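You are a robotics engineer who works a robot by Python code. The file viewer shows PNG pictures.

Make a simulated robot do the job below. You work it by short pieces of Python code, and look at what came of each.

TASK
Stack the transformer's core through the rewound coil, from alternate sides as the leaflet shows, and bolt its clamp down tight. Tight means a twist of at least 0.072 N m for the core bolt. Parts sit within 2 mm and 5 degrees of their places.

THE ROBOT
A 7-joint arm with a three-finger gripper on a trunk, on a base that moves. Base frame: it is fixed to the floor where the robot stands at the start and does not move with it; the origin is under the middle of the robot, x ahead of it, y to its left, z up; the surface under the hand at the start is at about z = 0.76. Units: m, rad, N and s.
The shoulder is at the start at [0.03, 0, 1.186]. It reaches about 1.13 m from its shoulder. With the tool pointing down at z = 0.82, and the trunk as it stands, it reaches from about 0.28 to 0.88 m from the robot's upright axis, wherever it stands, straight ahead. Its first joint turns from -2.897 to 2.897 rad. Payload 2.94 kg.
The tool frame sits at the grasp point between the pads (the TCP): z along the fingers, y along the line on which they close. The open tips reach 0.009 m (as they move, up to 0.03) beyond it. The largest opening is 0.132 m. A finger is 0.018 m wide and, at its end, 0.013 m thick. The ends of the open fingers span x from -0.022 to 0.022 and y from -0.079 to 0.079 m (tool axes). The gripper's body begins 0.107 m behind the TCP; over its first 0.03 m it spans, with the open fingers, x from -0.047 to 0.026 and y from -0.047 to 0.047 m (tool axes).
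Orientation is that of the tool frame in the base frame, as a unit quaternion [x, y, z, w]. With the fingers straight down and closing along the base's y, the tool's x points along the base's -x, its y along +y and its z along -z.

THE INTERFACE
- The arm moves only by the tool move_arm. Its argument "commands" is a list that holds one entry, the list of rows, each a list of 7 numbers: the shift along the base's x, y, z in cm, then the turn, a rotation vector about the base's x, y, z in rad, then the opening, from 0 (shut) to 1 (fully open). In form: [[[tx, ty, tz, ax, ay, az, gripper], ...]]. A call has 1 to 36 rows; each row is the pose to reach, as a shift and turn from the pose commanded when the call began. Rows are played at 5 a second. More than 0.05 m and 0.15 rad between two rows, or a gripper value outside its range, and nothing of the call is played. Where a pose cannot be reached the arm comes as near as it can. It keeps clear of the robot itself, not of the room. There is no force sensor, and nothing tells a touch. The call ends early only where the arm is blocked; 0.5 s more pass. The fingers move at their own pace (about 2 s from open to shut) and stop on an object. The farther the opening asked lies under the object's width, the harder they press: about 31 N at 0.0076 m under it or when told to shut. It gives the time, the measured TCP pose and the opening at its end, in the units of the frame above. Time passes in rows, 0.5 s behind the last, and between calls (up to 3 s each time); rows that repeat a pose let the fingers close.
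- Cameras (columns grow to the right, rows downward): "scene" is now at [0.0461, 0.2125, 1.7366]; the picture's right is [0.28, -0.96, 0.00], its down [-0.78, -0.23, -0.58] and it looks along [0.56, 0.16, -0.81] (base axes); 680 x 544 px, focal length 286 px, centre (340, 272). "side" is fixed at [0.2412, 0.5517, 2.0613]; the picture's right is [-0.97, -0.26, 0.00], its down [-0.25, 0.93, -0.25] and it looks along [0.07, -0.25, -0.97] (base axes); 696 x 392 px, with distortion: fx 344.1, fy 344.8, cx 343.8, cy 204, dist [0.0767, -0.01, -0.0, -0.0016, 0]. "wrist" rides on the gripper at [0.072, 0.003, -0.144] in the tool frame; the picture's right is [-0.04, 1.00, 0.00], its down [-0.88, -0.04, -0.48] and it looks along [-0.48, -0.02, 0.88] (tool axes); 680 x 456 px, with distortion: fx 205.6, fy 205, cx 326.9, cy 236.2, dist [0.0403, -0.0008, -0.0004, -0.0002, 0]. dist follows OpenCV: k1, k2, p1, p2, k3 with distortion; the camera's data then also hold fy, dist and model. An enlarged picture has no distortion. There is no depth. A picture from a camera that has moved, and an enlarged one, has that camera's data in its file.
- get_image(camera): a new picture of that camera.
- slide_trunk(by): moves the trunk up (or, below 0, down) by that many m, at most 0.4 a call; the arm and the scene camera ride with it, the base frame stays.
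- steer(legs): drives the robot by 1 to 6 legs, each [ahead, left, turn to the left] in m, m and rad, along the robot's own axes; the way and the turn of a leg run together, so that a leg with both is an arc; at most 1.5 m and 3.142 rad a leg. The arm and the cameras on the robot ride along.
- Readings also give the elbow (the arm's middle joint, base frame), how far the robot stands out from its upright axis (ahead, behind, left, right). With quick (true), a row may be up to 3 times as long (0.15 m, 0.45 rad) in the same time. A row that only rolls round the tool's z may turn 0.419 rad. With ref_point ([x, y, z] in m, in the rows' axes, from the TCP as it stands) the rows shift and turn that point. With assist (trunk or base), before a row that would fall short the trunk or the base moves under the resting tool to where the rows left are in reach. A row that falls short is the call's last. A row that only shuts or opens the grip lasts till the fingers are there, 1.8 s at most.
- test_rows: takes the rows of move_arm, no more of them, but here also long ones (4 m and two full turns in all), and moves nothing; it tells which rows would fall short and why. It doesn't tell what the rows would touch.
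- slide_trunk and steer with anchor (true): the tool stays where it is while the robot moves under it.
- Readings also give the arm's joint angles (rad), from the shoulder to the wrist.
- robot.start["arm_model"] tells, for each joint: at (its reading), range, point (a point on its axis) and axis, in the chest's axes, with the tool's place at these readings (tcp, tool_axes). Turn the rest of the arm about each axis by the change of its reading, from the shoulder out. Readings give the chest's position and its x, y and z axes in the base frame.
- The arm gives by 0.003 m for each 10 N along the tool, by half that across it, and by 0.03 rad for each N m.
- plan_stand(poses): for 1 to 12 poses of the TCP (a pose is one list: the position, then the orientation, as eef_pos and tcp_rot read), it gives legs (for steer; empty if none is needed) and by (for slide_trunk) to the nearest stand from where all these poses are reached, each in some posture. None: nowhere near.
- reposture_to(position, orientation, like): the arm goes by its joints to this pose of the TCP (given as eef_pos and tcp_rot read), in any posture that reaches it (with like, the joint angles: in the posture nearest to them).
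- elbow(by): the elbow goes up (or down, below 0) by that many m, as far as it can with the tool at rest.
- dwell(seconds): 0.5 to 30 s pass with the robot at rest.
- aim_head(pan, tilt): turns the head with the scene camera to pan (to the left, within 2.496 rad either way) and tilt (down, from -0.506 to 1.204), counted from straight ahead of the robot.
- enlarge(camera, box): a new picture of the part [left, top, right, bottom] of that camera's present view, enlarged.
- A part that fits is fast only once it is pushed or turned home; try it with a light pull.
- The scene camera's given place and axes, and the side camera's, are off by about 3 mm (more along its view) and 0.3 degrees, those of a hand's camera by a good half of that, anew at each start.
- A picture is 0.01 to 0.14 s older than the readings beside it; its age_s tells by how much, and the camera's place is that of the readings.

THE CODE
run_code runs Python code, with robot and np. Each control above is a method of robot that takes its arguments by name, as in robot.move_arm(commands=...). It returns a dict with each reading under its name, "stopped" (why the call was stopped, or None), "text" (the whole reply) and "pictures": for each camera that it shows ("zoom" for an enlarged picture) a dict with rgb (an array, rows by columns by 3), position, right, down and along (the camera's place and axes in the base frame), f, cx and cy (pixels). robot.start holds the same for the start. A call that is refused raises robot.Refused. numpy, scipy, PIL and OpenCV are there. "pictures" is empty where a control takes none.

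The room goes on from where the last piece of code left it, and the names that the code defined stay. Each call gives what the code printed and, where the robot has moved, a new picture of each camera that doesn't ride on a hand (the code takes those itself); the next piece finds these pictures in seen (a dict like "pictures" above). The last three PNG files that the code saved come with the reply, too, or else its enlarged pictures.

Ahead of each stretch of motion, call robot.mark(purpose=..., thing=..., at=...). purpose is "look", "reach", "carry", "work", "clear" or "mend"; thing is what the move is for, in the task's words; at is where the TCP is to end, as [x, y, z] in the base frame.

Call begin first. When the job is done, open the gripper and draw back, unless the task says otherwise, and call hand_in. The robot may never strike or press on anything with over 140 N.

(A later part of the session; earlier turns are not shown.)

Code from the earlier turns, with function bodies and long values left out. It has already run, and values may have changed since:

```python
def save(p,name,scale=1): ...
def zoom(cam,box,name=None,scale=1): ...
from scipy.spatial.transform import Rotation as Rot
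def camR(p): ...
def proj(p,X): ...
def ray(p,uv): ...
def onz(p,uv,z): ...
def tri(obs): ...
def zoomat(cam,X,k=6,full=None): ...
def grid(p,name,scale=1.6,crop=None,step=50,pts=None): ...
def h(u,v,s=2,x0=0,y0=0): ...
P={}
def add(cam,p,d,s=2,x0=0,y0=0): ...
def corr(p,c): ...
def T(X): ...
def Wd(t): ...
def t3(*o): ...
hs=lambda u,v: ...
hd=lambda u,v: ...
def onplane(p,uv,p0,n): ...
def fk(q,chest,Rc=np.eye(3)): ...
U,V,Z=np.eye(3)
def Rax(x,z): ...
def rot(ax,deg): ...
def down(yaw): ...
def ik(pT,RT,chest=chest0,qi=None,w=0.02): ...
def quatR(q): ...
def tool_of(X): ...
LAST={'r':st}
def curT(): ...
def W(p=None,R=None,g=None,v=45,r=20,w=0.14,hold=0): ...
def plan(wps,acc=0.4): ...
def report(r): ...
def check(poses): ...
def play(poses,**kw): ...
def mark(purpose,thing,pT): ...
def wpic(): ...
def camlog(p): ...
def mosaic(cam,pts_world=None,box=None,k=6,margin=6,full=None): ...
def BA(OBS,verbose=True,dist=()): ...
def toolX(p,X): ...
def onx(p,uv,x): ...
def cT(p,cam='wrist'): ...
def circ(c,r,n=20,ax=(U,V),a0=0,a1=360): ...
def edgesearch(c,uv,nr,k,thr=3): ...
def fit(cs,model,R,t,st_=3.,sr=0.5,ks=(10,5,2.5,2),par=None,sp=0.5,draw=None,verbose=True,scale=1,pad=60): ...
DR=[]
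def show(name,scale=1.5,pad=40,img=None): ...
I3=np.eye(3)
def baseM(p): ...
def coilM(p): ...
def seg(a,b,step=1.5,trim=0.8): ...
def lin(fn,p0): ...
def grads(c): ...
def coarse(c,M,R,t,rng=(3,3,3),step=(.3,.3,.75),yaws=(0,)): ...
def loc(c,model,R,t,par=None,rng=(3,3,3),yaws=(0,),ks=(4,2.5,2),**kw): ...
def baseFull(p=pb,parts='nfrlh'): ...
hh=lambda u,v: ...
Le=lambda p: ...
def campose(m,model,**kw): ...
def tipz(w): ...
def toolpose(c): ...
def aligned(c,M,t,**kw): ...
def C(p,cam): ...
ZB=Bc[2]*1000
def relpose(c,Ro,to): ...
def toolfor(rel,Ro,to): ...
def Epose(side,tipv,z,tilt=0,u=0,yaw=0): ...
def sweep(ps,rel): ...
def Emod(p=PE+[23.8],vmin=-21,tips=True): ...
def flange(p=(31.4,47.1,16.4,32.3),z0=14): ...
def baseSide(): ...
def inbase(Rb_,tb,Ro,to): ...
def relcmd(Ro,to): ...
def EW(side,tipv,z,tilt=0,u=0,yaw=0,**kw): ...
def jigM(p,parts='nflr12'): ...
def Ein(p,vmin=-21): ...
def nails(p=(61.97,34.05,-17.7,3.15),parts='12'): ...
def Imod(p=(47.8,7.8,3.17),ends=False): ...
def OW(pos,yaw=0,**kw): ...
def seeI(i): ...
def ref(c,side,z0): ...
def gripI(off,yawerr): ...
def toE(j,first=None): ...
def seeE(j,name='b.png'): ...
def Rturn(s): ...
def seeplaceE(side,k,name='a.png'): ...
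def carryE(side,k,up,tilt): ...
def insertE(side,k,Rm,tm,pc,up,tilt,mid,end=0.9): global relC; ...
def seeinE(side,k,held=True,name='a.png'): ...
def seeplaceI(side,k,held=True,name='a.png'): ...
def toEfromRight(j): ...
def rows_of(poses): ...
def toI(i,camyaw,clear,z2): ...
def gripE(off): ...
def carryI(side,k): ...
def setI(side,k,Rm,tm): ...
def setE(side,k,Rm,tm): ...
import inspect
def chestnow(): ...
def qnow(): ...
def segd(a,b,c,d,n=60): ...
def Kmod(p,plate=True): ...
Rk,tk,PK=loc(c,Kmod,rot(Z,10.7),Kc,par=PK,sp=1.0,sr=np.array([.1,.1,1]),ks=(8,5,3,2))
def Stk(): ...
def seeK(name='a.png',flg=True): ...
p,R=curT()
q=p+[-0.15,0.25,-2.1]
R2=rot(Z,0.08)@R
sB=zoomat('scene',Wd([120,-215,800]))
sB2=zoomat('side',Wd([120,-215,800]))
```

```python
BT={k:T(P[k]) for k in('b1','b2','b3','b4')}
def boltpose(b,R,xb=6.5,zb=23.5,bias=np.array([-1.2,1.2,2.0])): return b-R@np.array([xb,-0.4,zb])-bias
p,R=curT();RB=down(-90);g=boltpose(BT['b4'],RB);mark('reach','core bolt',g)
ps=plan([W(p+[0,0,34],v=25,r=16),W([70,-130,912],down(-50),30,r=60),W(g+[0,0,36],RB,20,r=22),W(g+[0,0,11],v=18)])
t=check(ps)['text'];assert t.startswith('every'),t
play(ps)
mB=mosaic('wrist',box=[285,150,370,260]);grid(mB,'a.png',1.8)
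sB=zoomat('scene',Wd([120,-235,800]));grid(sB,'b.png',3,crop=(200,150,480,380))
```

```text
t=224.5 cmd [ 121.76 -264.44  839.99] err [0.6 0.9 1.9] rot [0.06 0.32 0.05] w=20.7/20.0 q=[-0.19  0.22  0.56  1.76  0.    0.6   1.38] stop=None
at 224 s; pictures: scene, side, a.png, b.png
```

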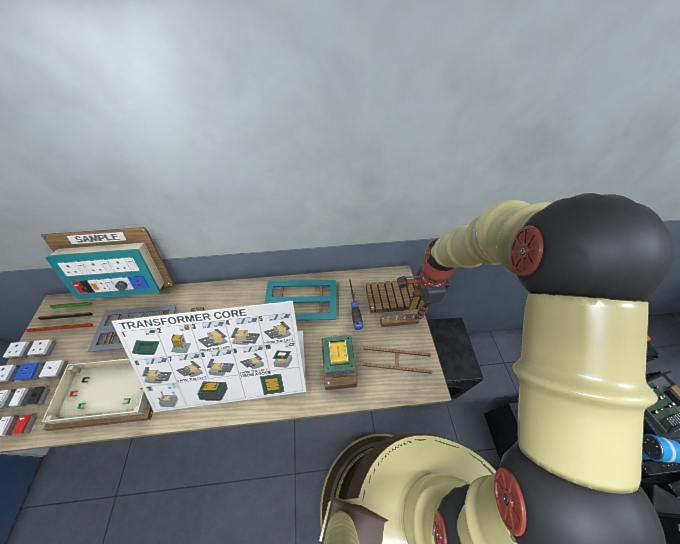

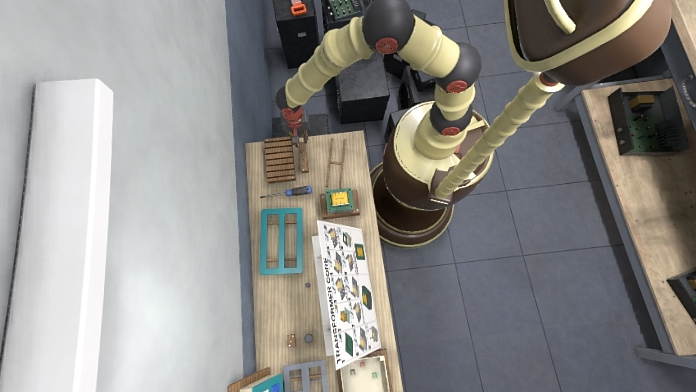

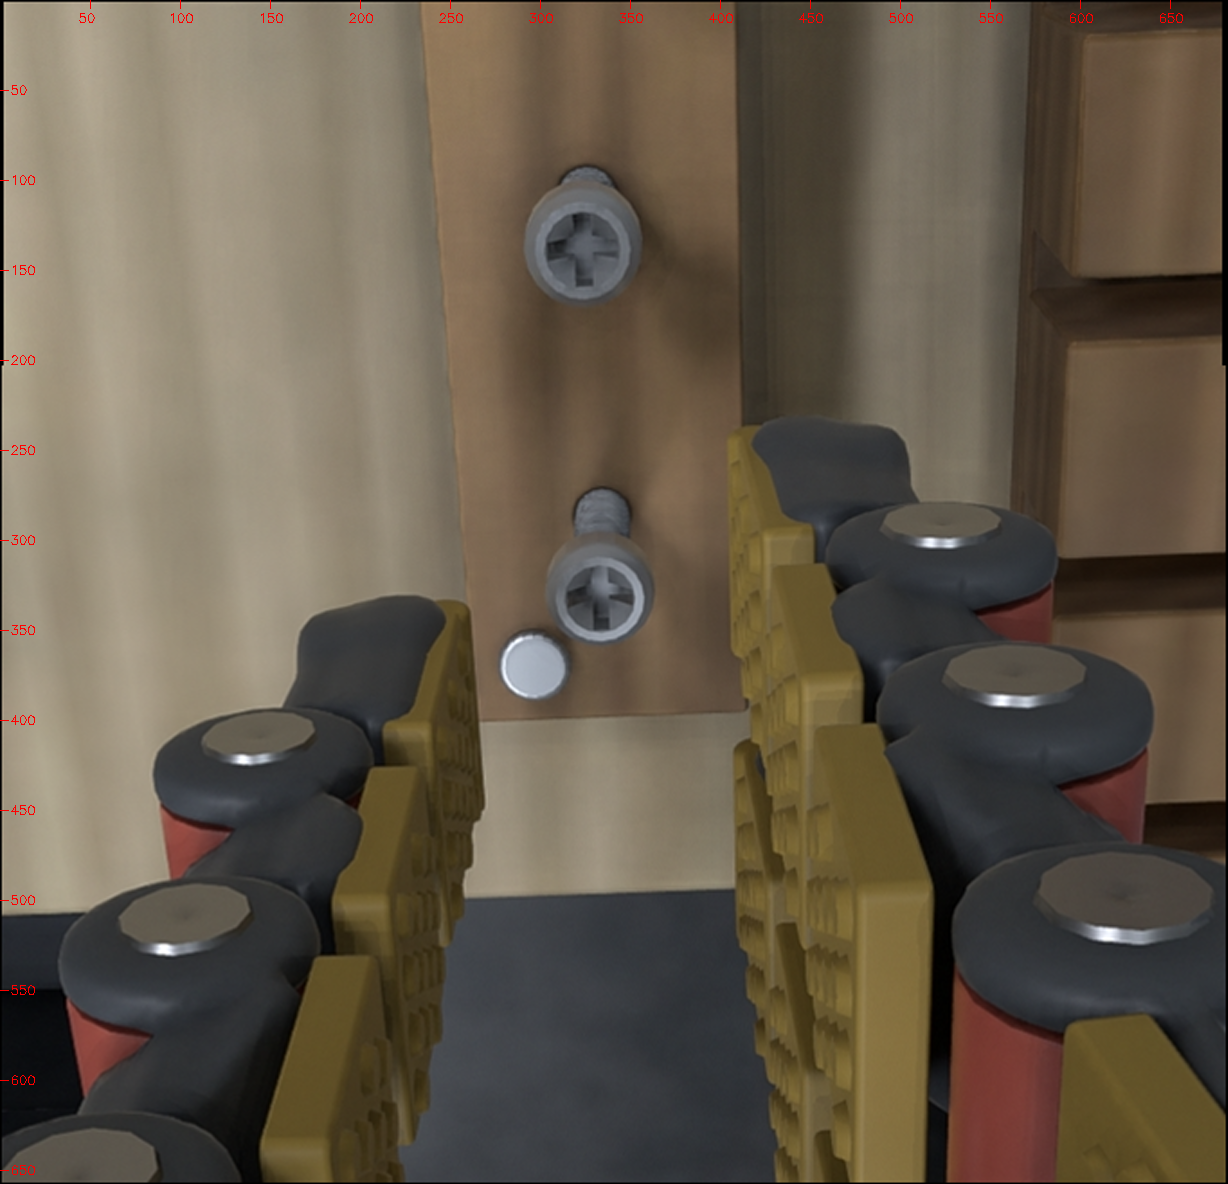

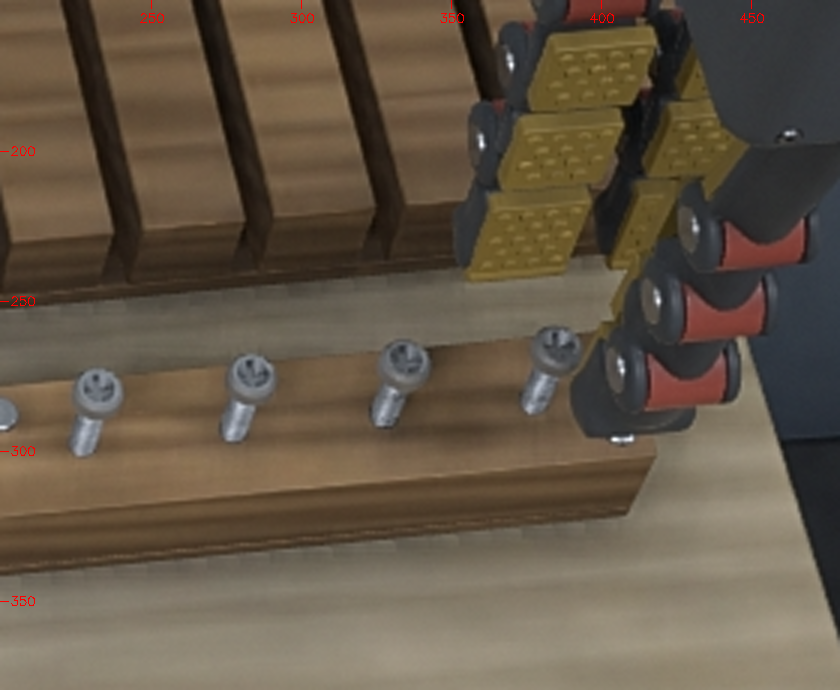

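```python
c=cT(mB);tp,tR=toolpose(c)
for z in(805,806,807,808,809):
    a=onz(c,(333.5,332),z);b=onz(c,(323.5,138),z);print(z,a.round(1),b.round(1),round(np.linalg.norm(a-b),2),((a-tp)@tR).round(2),'dia',round(np.linalg.norm(onz(c,(304,327),z-2)-onz(c,(363,327),z-2)),2),'recess',round(np.linalg.norm(onz(c,(314,332),z)-onz(c,(353,332),z)),2))
cs=cT(sB,'scene')
print(tri([(c,(333.5,332)),(cs,(385,265))]) if False else '')
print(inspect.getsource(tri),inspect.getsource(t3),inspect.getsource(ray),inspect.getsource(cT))
grid(mB,'a.png',6,crop=(280,255,390,370),step=10);grid(mB,'b.png',6,crop=(270,80,380,185),step=10)
```

```text
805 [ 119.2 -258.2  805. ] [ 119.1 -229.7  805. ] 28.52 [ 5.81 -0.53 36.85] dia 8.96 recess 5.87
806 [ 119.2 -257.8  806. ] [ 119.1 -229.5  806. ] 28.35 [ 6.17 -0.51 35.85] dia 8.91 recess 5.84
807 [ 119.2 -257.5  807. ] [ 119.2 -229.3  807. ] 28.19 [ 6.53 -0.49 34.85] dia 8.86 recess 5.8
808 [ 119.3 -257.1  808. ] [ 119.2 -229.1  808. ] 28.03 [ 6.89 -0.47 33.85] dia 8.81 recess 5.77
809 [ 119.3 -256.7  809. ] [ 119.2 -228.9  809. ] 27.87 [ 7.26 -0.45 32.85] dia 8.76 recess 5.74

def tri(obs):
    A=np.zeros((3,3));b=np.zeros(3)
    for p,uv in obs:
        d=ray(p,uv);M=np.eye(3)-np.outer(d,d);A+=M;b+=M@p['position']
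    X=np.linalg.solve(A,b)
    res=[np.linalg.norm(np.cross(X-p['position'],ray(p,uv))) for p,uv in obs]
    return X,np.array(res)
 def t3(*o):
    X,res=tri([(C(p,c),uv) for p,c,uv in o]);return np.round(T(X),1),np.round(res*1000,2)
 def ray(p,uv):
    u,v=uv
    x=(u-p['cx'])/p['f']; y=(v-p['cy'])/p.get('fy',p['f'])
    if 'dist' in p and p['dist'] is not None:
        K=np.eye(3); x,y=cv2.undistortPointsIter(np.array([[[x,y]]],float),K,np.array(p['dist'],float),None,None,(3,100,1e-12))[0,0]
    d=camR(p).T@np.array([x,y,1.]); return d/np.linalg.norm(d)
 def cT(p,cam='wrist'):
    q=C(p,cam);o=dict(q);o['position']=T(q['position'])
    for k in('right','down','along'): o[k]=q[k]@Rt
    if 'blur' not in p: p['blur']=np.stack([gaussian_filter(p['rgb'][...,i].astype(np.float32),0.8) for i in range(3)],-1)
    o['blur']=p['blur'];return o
at 224 s; pictures: a.png, b.png
```

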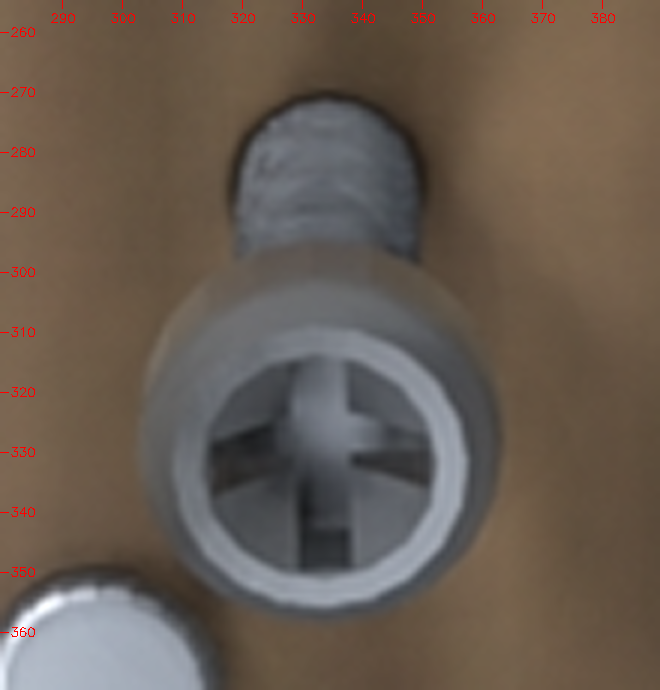

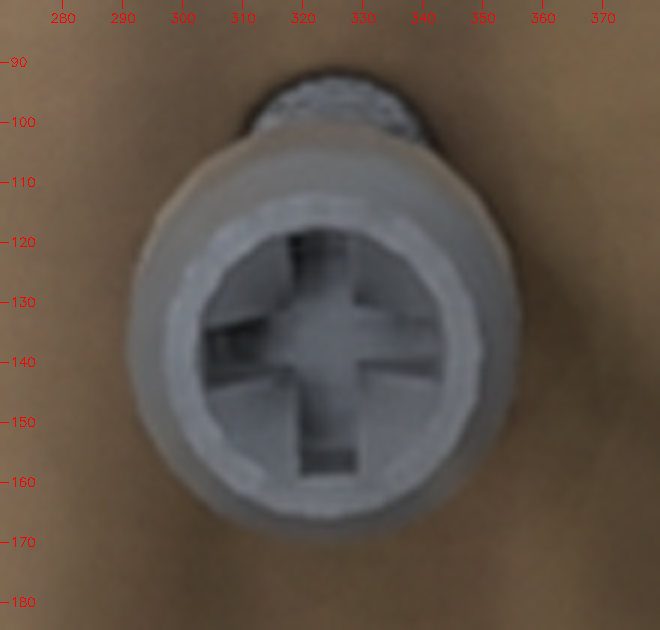

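```python
o=(onz(c,(333.5,332),807.6)-tp)@tR;p,R=curT();g=p+R@(o-[6.5,-0.5,24.2]);print(o,g)
play(plan([W(g,R,14,v=6)])+[(g,R,2)]);assert 0.007<LAST['r']['width']<0.0105
HOLE={'FR':np.array([40,-32.]),'FL':np.array([40,32.]),'NR':np.array([-40,-32.]),'NL':np.array([-40,32.])};ZK=ZB+33.7
hp=np.array([*HOLE['FR'],ZK+4])-R@np.array([6.5,-0.5,70])-[-1.2,1.2,2.0];mark('carry','core bolt',hp-[0,0,38])
ps=plan([W(g+[0,0,26],v=10,r=2),W(g+[0,0,70],v=25,r=25),W(hp+[6,-22,22],r=25),W(hp,v=16)])
play(ps)
mB=mosaic('wrist',box=[225,130,385,265]);grid(mB,'a.png',1.3)
sB=zoomat('scene',Wd([40,-32,875]));grid(sB,'b.png',3,crop=(200,150,480,380))
```

```text
[ 6.7501 -0.4787 34.2497] [ 121.7812 -264.1851  829.9384]
t=225.8 cmd [ 121.78 -264.19  829.94] err [-1.3  2.6  2.3] rot [0.03 0.16 0.05] w=8.3/2.0 q=[-0.2   0.24  0.57  1.76  0.    0.58  1.38] stop=None
t=228.9 cmd [ 41.7  -39.7  928.97] err [-1.9  0.9  2.2] rot [-0.13  0.19  0.05] w=8.3/2.0 q=[-0.68 -0.04  0.52  1.95  0.    0.7   1.87] stop=None
at 229 s; pictures: scene, side, a.png, b.png
```

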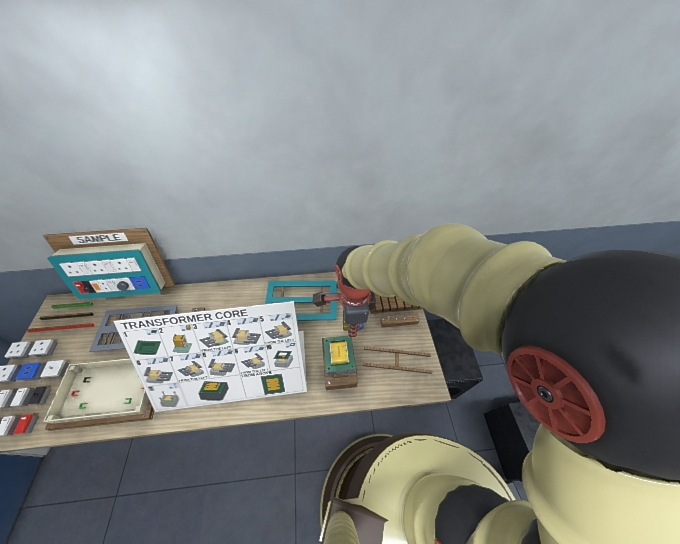

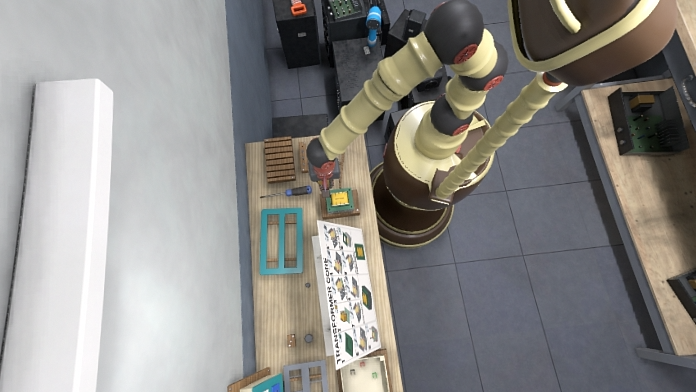

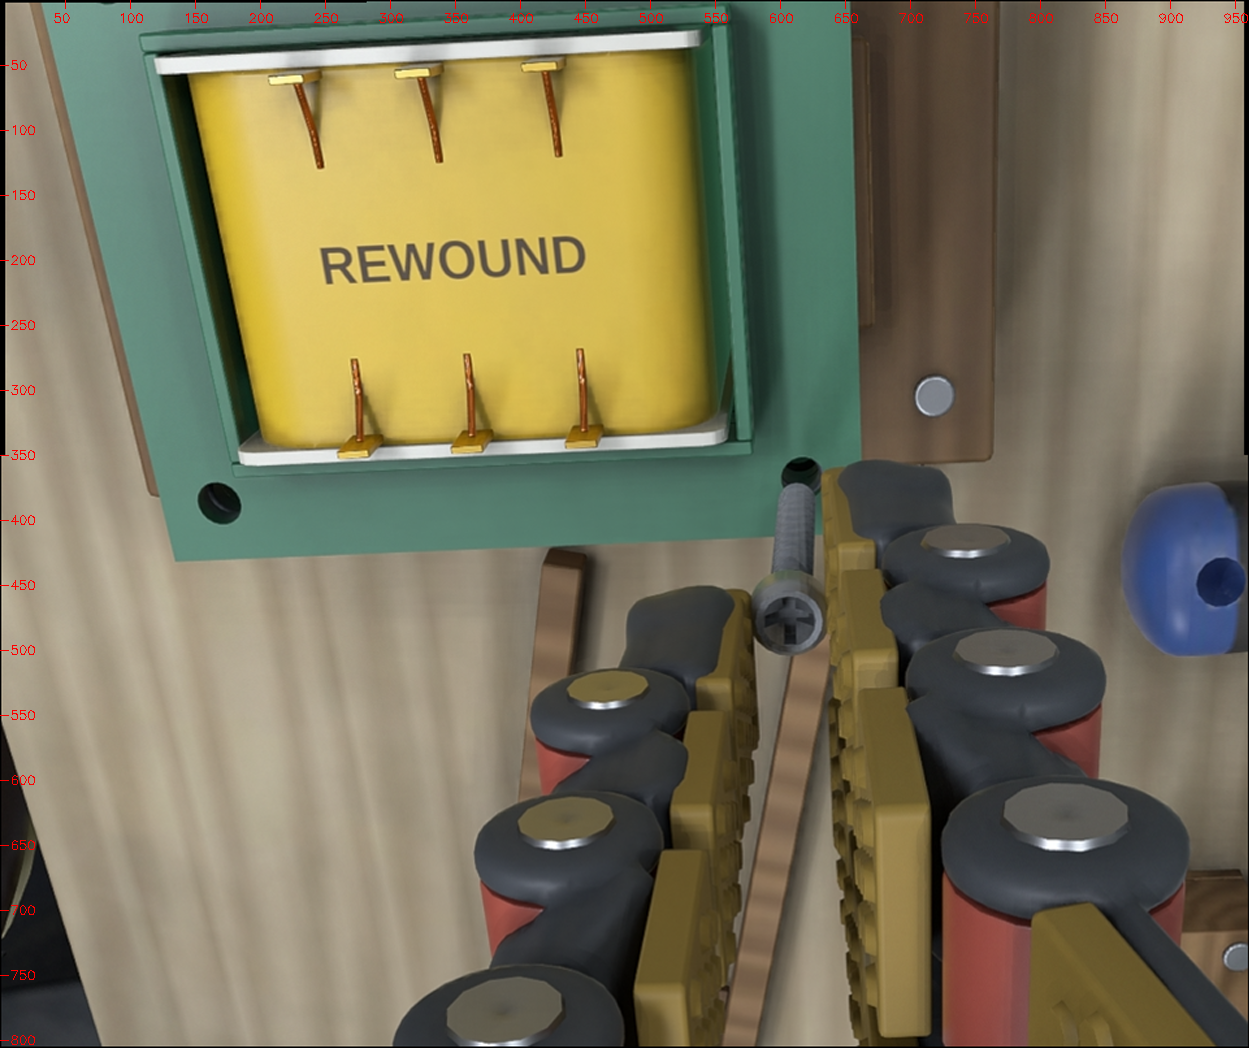

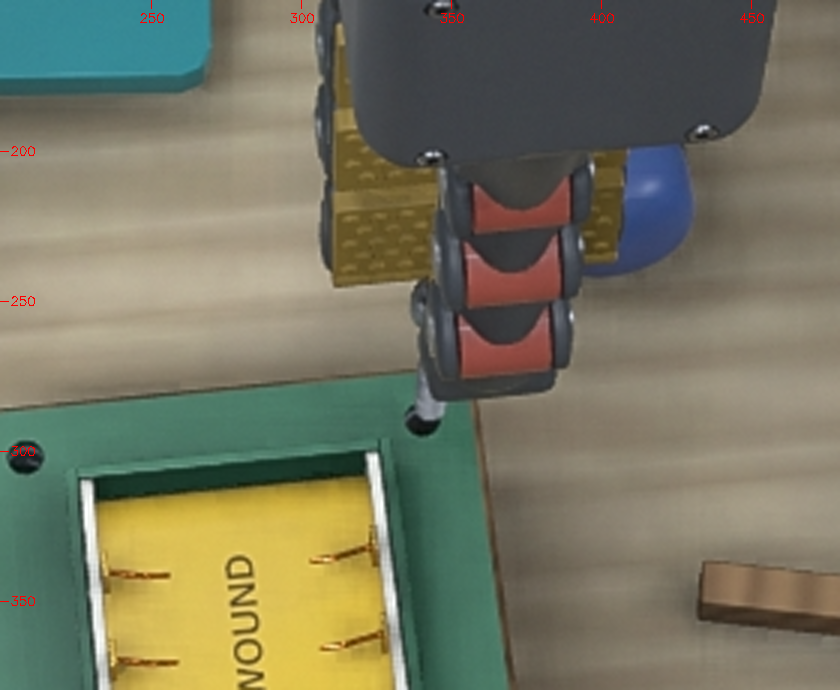

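```python
c=cT(mB);tp,tR=toolpose(c);DR.clear()
Rk,tk,_=loc(c,Kmod(PK),I3,[0,0,ZK],sr=np.array([.1,.1,.3]),rng=(3,3,3));hole=tk+Rk@[40,-32,0];print('hole',hole,'in tool',(hole-tp)@tR)
show('a.png',1.2);grid(mB,'b.png',6,crop=(560,340,670,520),step=10);grid(sB,'c.png',12,crop=(315,250,375,310),step=10)
```

```text
fit t [ -0.05   1.16 857.25] rot [ 0.28  0.06 -0.1 ] par [] inl 368/594 med 0.37
hole [ 39.8909 -30.9053 857.0543] in tool [ 7.3104  1.2492 74.4844]
at 229 s; pictures: a.png, b.png, c.png
```

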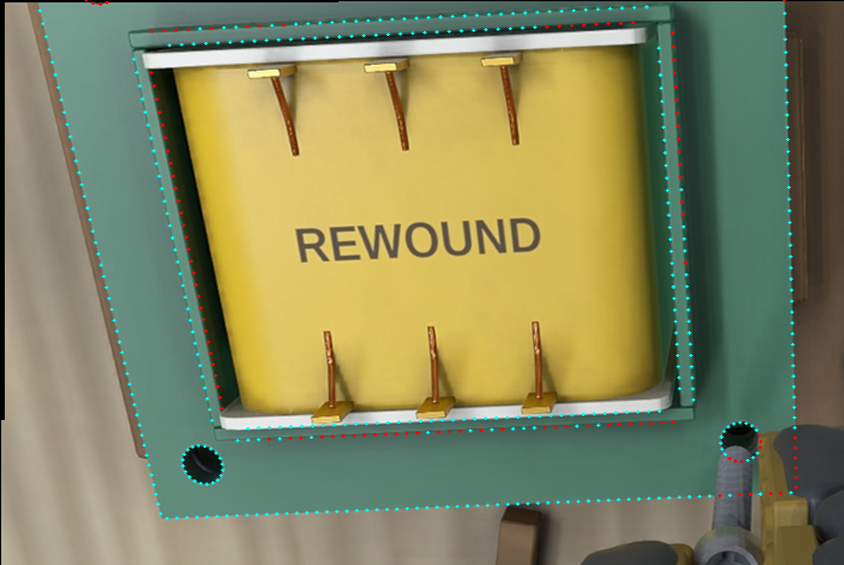

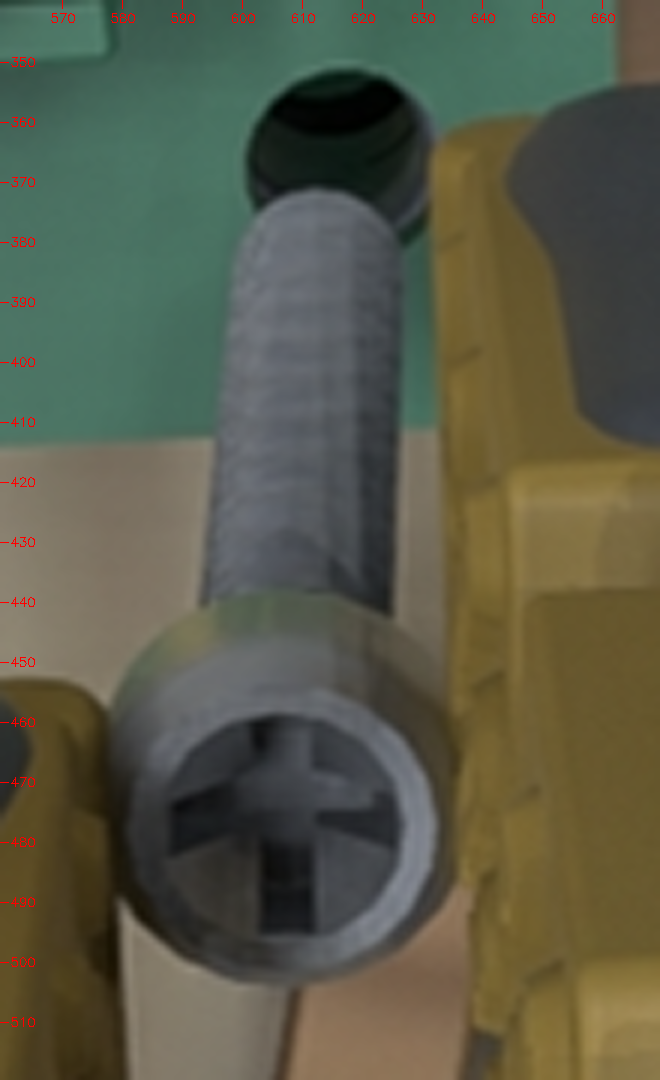

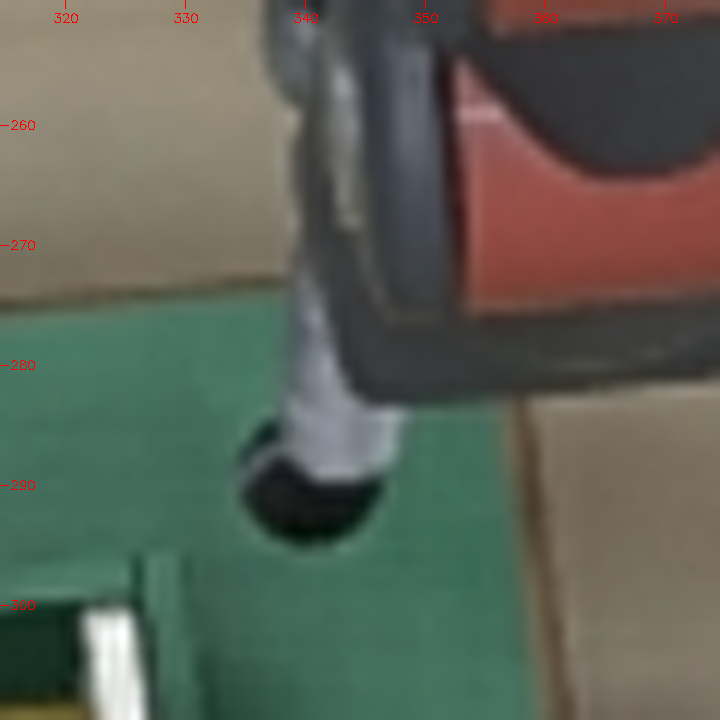

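```python
cs=cT(sB,'scene');d=np.array([340.4,289.7])-proj(cs,hole)[0];print('scene shift',d)
X,res=tri([(c,(612.2,384.5)),(cs,np.array([343,285.3])-d)]);print('tip',X,res,(X-tp)@tR)
def ontz(c,uv,z):
    tp,tR=toolpose(c);o=(c['position']-tp)@tR;d=ray(c,uv)@tR;return o+d*(z-o[2])/d[2]
print('head',ontz(c,(607.2,477.3),24.2),'dia',np.linalg.norm(ontz(c,(577.5,470),26.5)-ontz(c,(636,470),26.5)))
for z in(62,64,66,68,70): print(z,ontz(c,(612.2,384.5),z),'dia',np.linalg.norm(ontz(c,(598.2,388),z-1.5)-ontz(c,(626.6,388),z-1.5)))
print('dia top',np.linalg.norm(ontz(c,(593.3,437),42)-ontz(c,(625.2,437),42)),ontz(c,(609.3,437),42))
print('hole px',proj(c,hole),ontz(c,(616.3,367),74.5))
```

```text
scene shift [ 1.9461 -1.0713]
tip [ 39.0883 -31.7924 863.9489] [0.0805 0.0805] [ 6.4098  0.4235 67.5942]
head [ 6.3292 -0.3677 24.2   ] dia 8.354834271539746
62 [ 8.1916  0.4549 62.    ] dia 4.727825658591206
64 [ 7.5814  0.4308 64.    ] dia 4.775079736122924
66 [ 6.9712  0.4066 66.    ] dia 4.822333813654643
68 [ 6.361   0.3824 68.    ] dia 4.869587891186361
70 [ 5.7508  0.3582 70.    ] dia 4.9168419687180815
dia top 4.914737702550113 [ 6.029  -0.1038 42.    ]
hole px [[616.893  368.1233]] [ 7.5126  1.1628 74.5   ]
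at 229 s; pictures: none, as the robot has not moved
```

```python
def align(a,b):
    a=a/np.linalg.norm(a);b=b/np.linalg.norm(b);x=np.cross(a,b);s=np.linalg.norm(x)
    return I3 if s<1e-9 else Rot.from_rotvec(x/s*np.arctan2(s,a@b)).as_matrix()
tipB=np.array([6.4,0.42,67.6]);headB=np.array([6.33,-0.37,24.2]);holeT=np.array([7.4,1.2,74.5])
p,R=curT();Hc=p+R@holeT;R2=align(R@(tipB-headB),-Z)@R;q=Hc+[0,0,1.5]-R2@tipB;print(q-p)
play([((p+q)/2,R2,2),(q,R2,2)])
def lookB(corner,box=[225,130,385,265]):
    global mB,c,tp,tR,hole
    mB=mosaic('wrist',box=box);c=cT(mB);tp,tR=toolpose(c);DR.clear()
    Rk,tk,_=loc(c,Kmod(PK),I3,[0,0,ZK],sr=np.array([.1,.1,.3]),rng=(3,3,3));hole=tk+Rk@[*HOLE[corner],0];o=(hole-tp)@tR;print('hole in tool',o,'px',proj(c,hole))
    u,v=proj(c,tp+tR@[6.5,0,48])[0].astype(int);grid(mB,'b.png',6,crop=(u-55,v-85,u+55,v+95),step=10)
    return o
o=lookB('FR')
sB=zoomat('scene',Wd([40,-32,875]));grid(sB,'c.png',12,crop=(315,255,375,315),step=10)
```

```text
[ 2.0105  1.109  -5.3933]
t=229.6 cmd [ 43.71 -38.59 923.57] err [-0.9  0.8  2. ] rot [ 0.15  0.1  -0.11] w=8.3/2.0 q=[-0.68 -0.01  0.53  1.93  0.01  0.71  1.86] stop=None
 fit t [ -0.21   0.21 856.29] rot [ 0.3  -0.07  0.06] par [] inl 385/594 med 0.40
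hole in tool [ 5.961  -0.8289 68.9302] px [[605.2757 385.4768]]
at 230 s; pictures: scene, side, b.png, c.png
```

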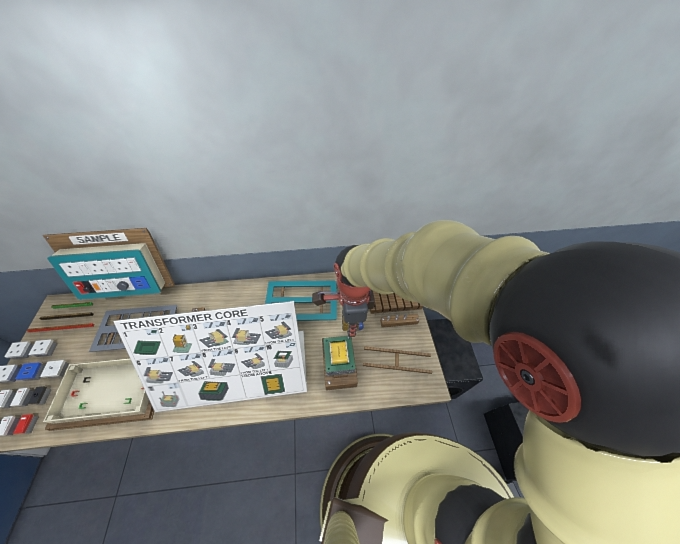

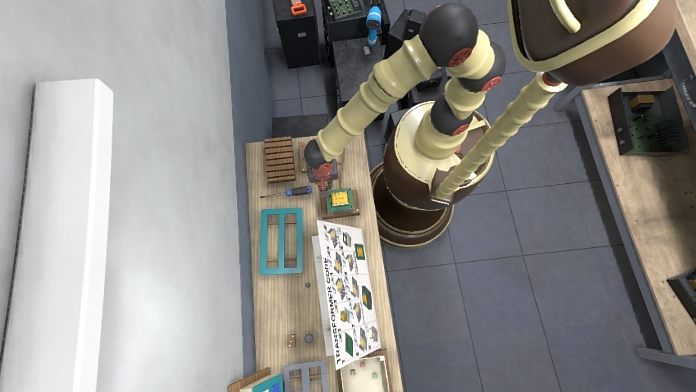

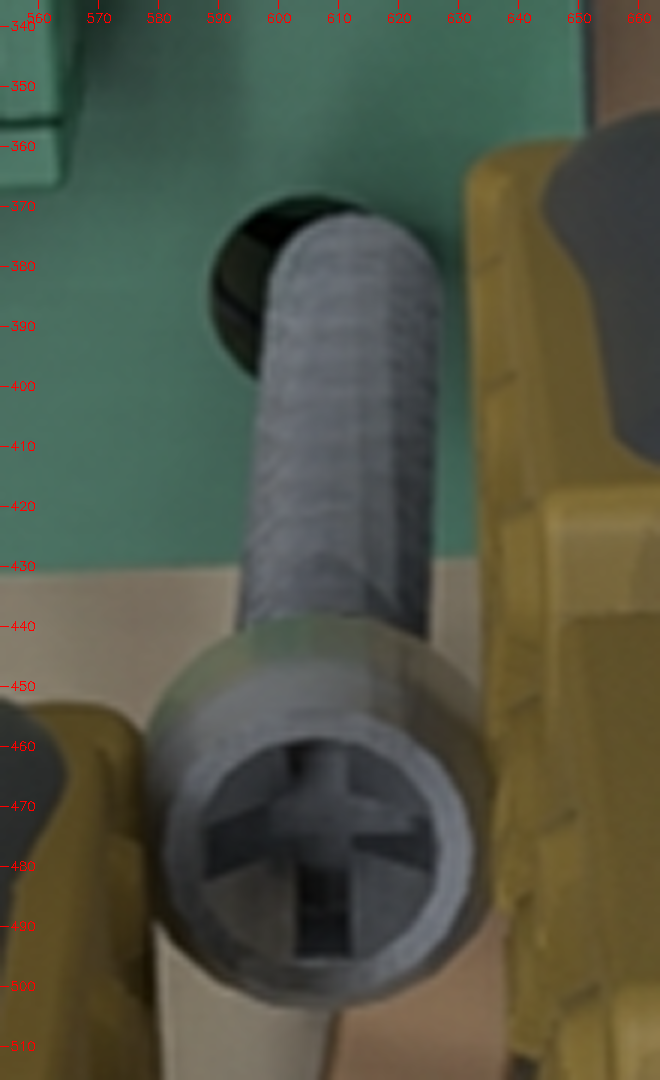

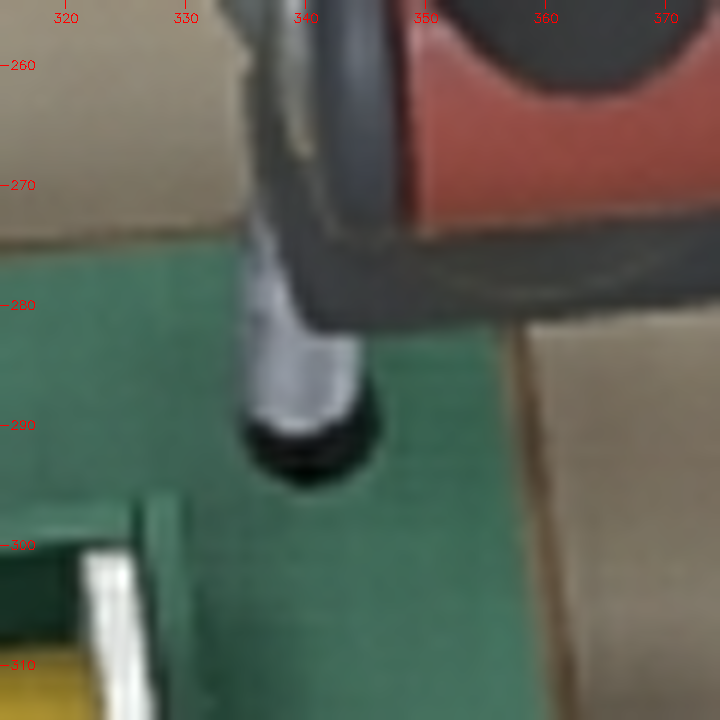

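```python
p,R=curT();q=p+[-0.75,-0.3,-0.3]
play([(q,R,2)]);o=lookB('FR')
sB=zoomat('scene',Wd([40,-32,875]));grid(sB,'c.png',12,crop=(315,255,375,315),step=10)
```

```text
t=229.9 cmd [ 42.96 -38.89 923.27] err [-1.3  1.8  2.2] rot [ 0.15  0.1  -0.11] w=8.3/2.0 q=[-0.68 -0.01  0.53  1.93  0.01  0.71  1.86] stop=None
 fit t [ -1.41  -0.62 856.86] rot [ 0.27 -0.01 -0.1 ] par [] inl 380/594 med 0.41
hole in tool [ 6.184   0.0728 68.0369] px [[610.4301 385.4548]]
at 230 s; pictures: scene, side, b.png, c.png
```

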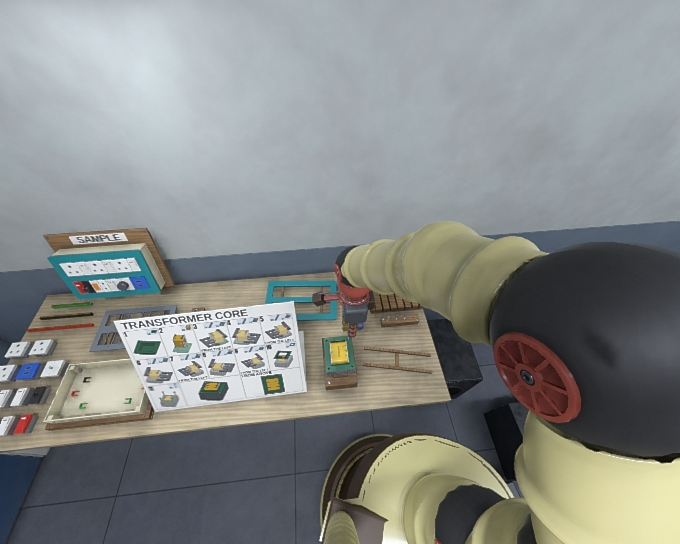

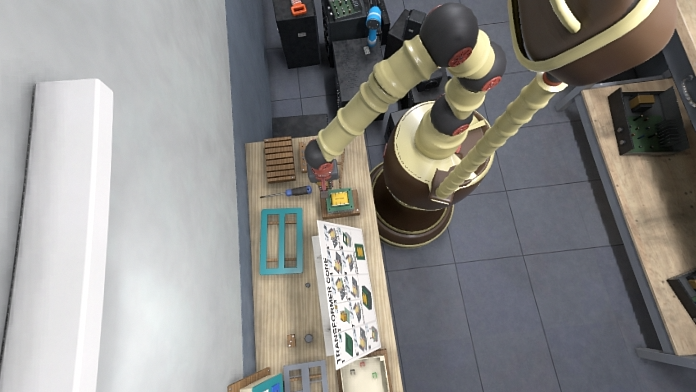

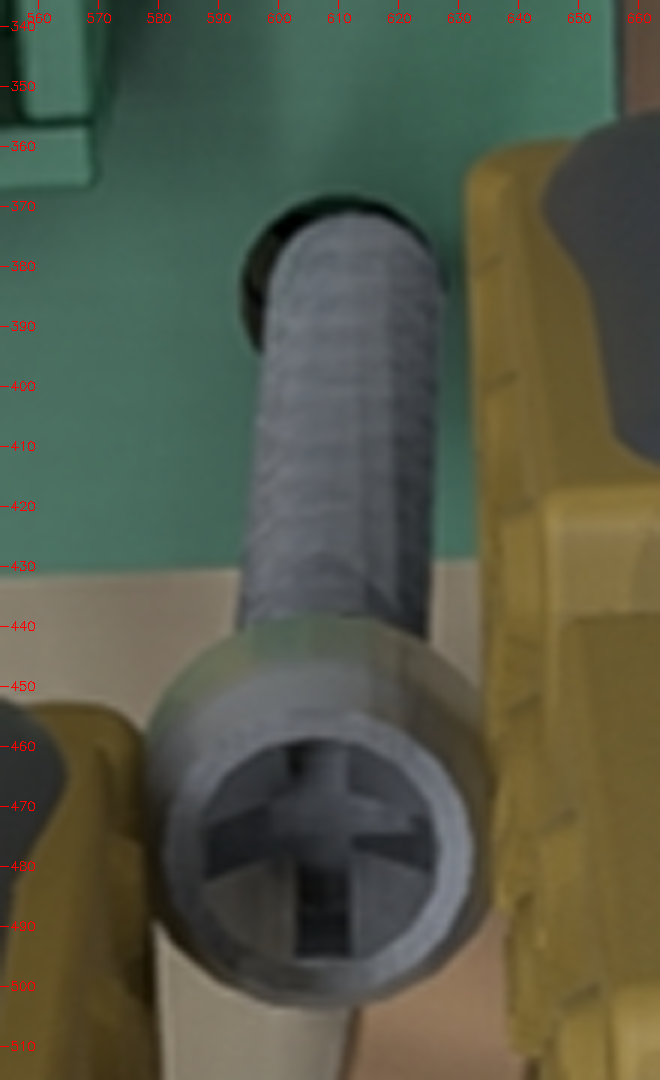

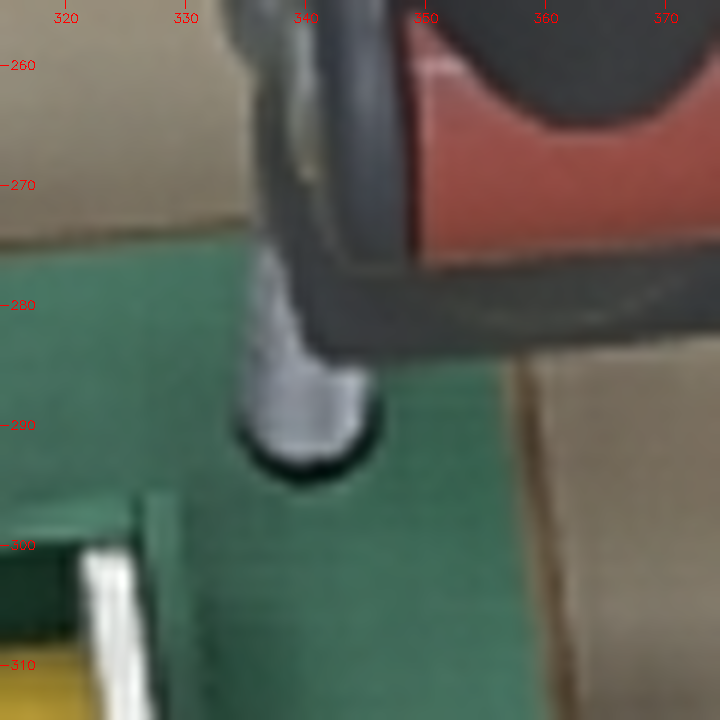

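```python
p,R=curT();q=p+[-0.2,-0.1,0]
play(plan([W(q+[0,0,-2],v=2,r=1),W(q+[0,0,-22],v=4)]));o=lookB('FR')
```

```text
t=231.6 cmd [ 42.76 -38.99 901.27] err [-0.5  1.   0.2] rot [ 0.15  0.1  -0.11] w=8.3/2.0 q=[-0.68  0.01  0.56  1.93  0.01  0.66  1.86] stop=None
 fit t [ -1.    -0.34 857.53] rot [ 0.46 -0.21  0.12] par [] inl 325/594 med 0.55
hole in tool [ 6.6964 -0.2089 45.3359] px [[608.5199 425.7967]]
at 232 s; pictures: scene, side, b.png
```

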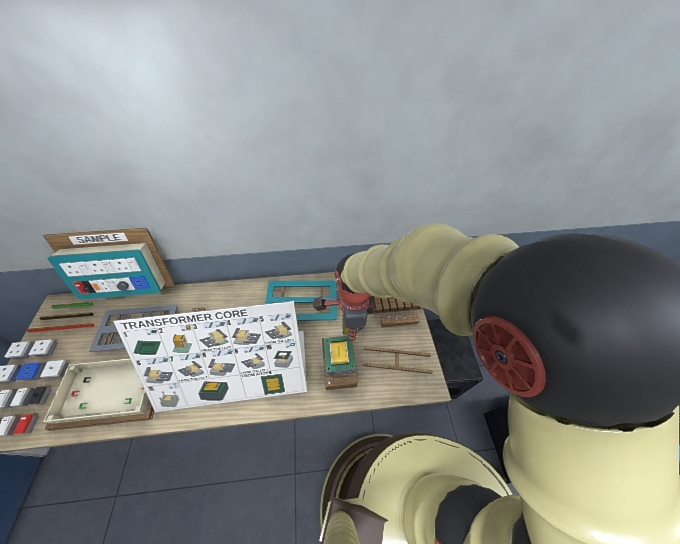

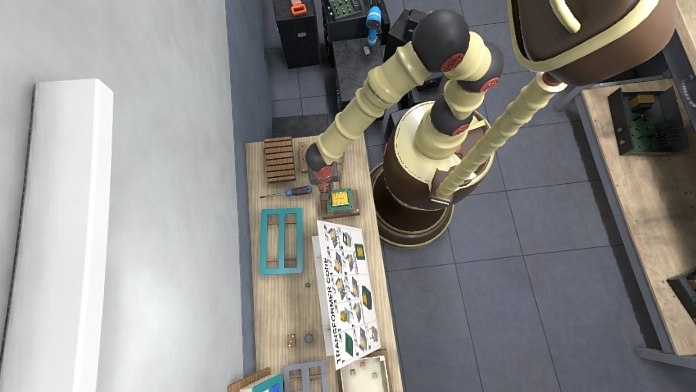

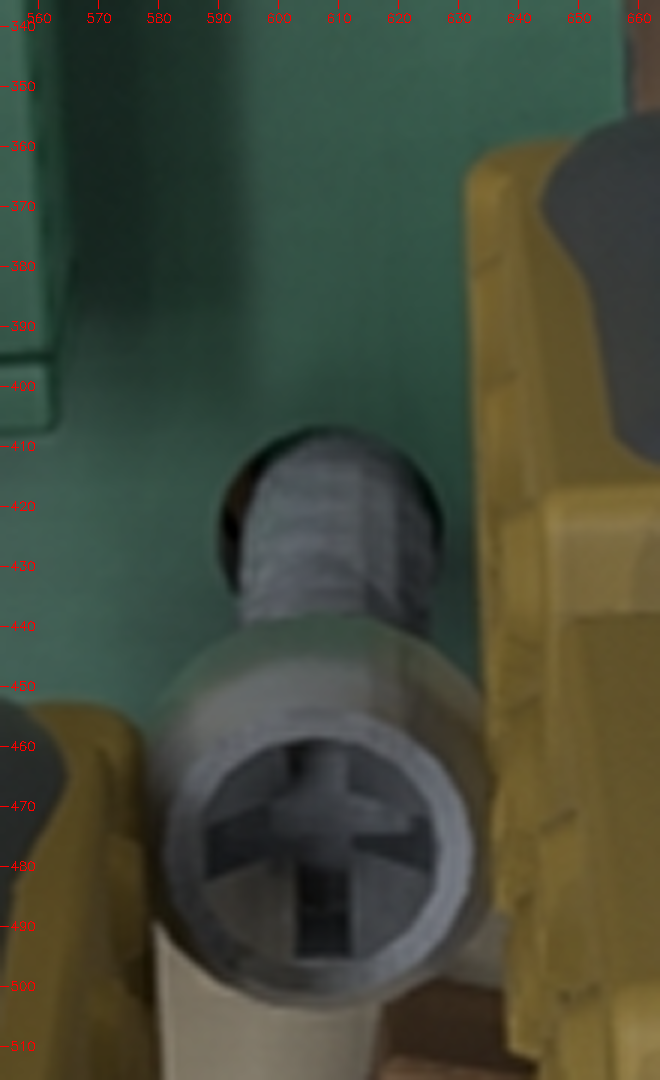

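```python
p,R=curT();q=p+[-0.1,0.1,-12.6]
play(plan([W(q,v=4)]));o=lookB('FR');show('a.png',1.2)
```

```text
t=232.7 cmd [ 42.66 -38.89 888.67] err [-0.7  1.1  1.1] rot [-0.01  0.13 -0.1 ] w=8.3/2.0 q=[-0.68  0.03  0.57  1.93  0.01  0.63  1.86] stop=None
 fit t [ -1.14  -0.66 858.08] rot [ 0.49 -0.21  0.18] par [] inl 297/594 med 0.41
hole in tool [ 6.3982 -0.4103 33.6577] px [[607.0173 453.5508]]
at 233 s; pictures: scene, side, b.png, a.png
```

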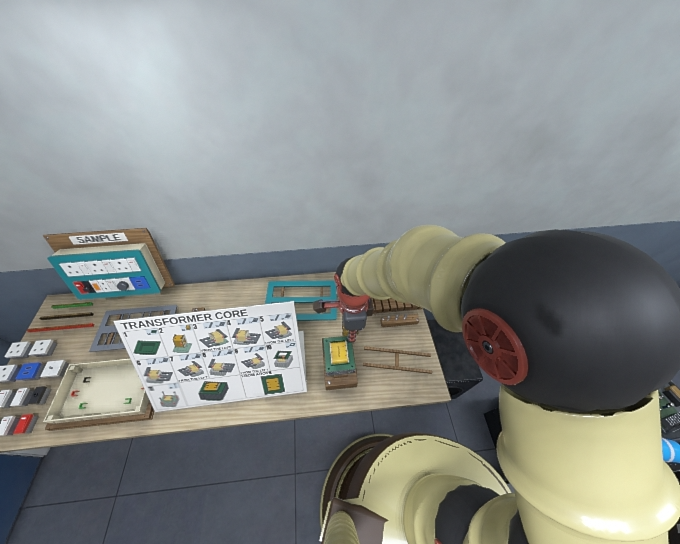

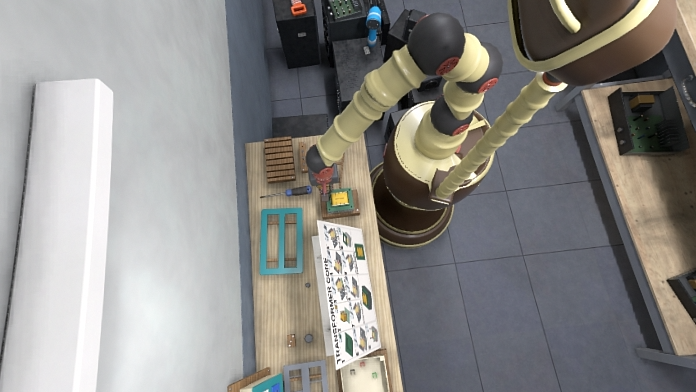

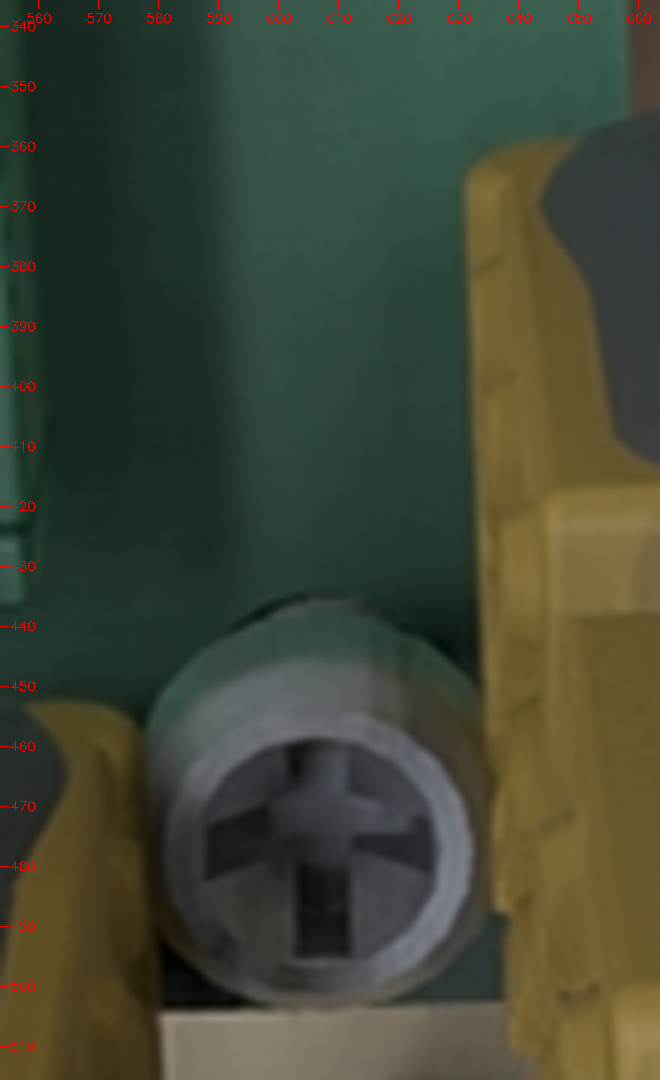

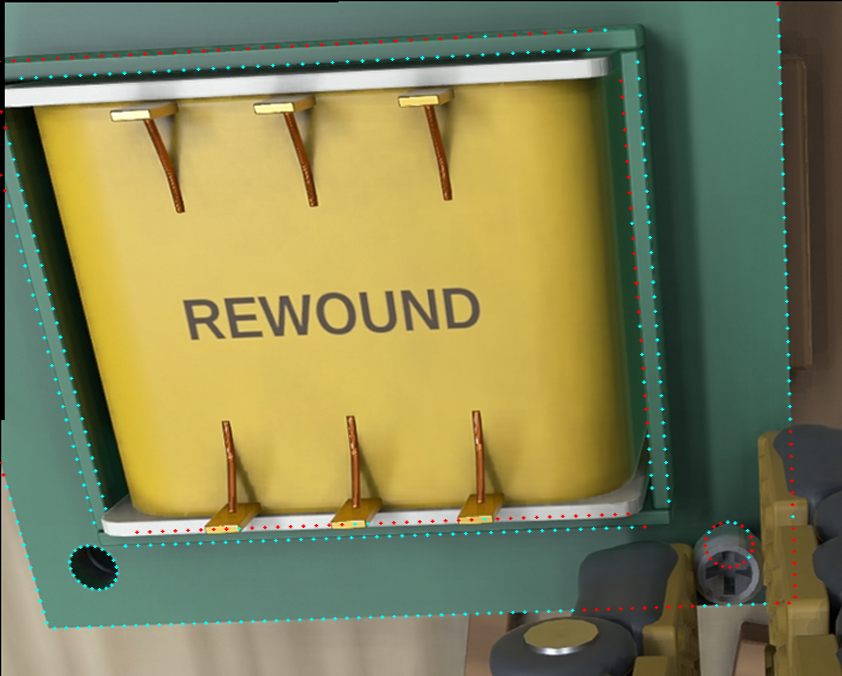

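```python
p,R=curT();mark('clear','core bolt',p)
play([(p+[0,0,-0.5],R,2),(p+[0,0,-0.5],R,17)]);o=lookB('FR')
```

```text
t=233.5 cmd [ 42.66 -38.89 888.17] err [0.4 1.3 1.1] rot [-0.01  0.13  0.05] w=16.6/17.0 q=[-0.68  0.03  0.57  1.93  0.01  0.63  1.86] stop=None
 fit t [ -0.49   0.41 857.15] rot [0.12 0.09 0.11] par [] inl 281/594 med 0.44
hole in tool [ 6.6815 -0.5665 33.575 ] px [[605.8944 452.0779]]
at 234 s; pictures: scene, side, b.png
```

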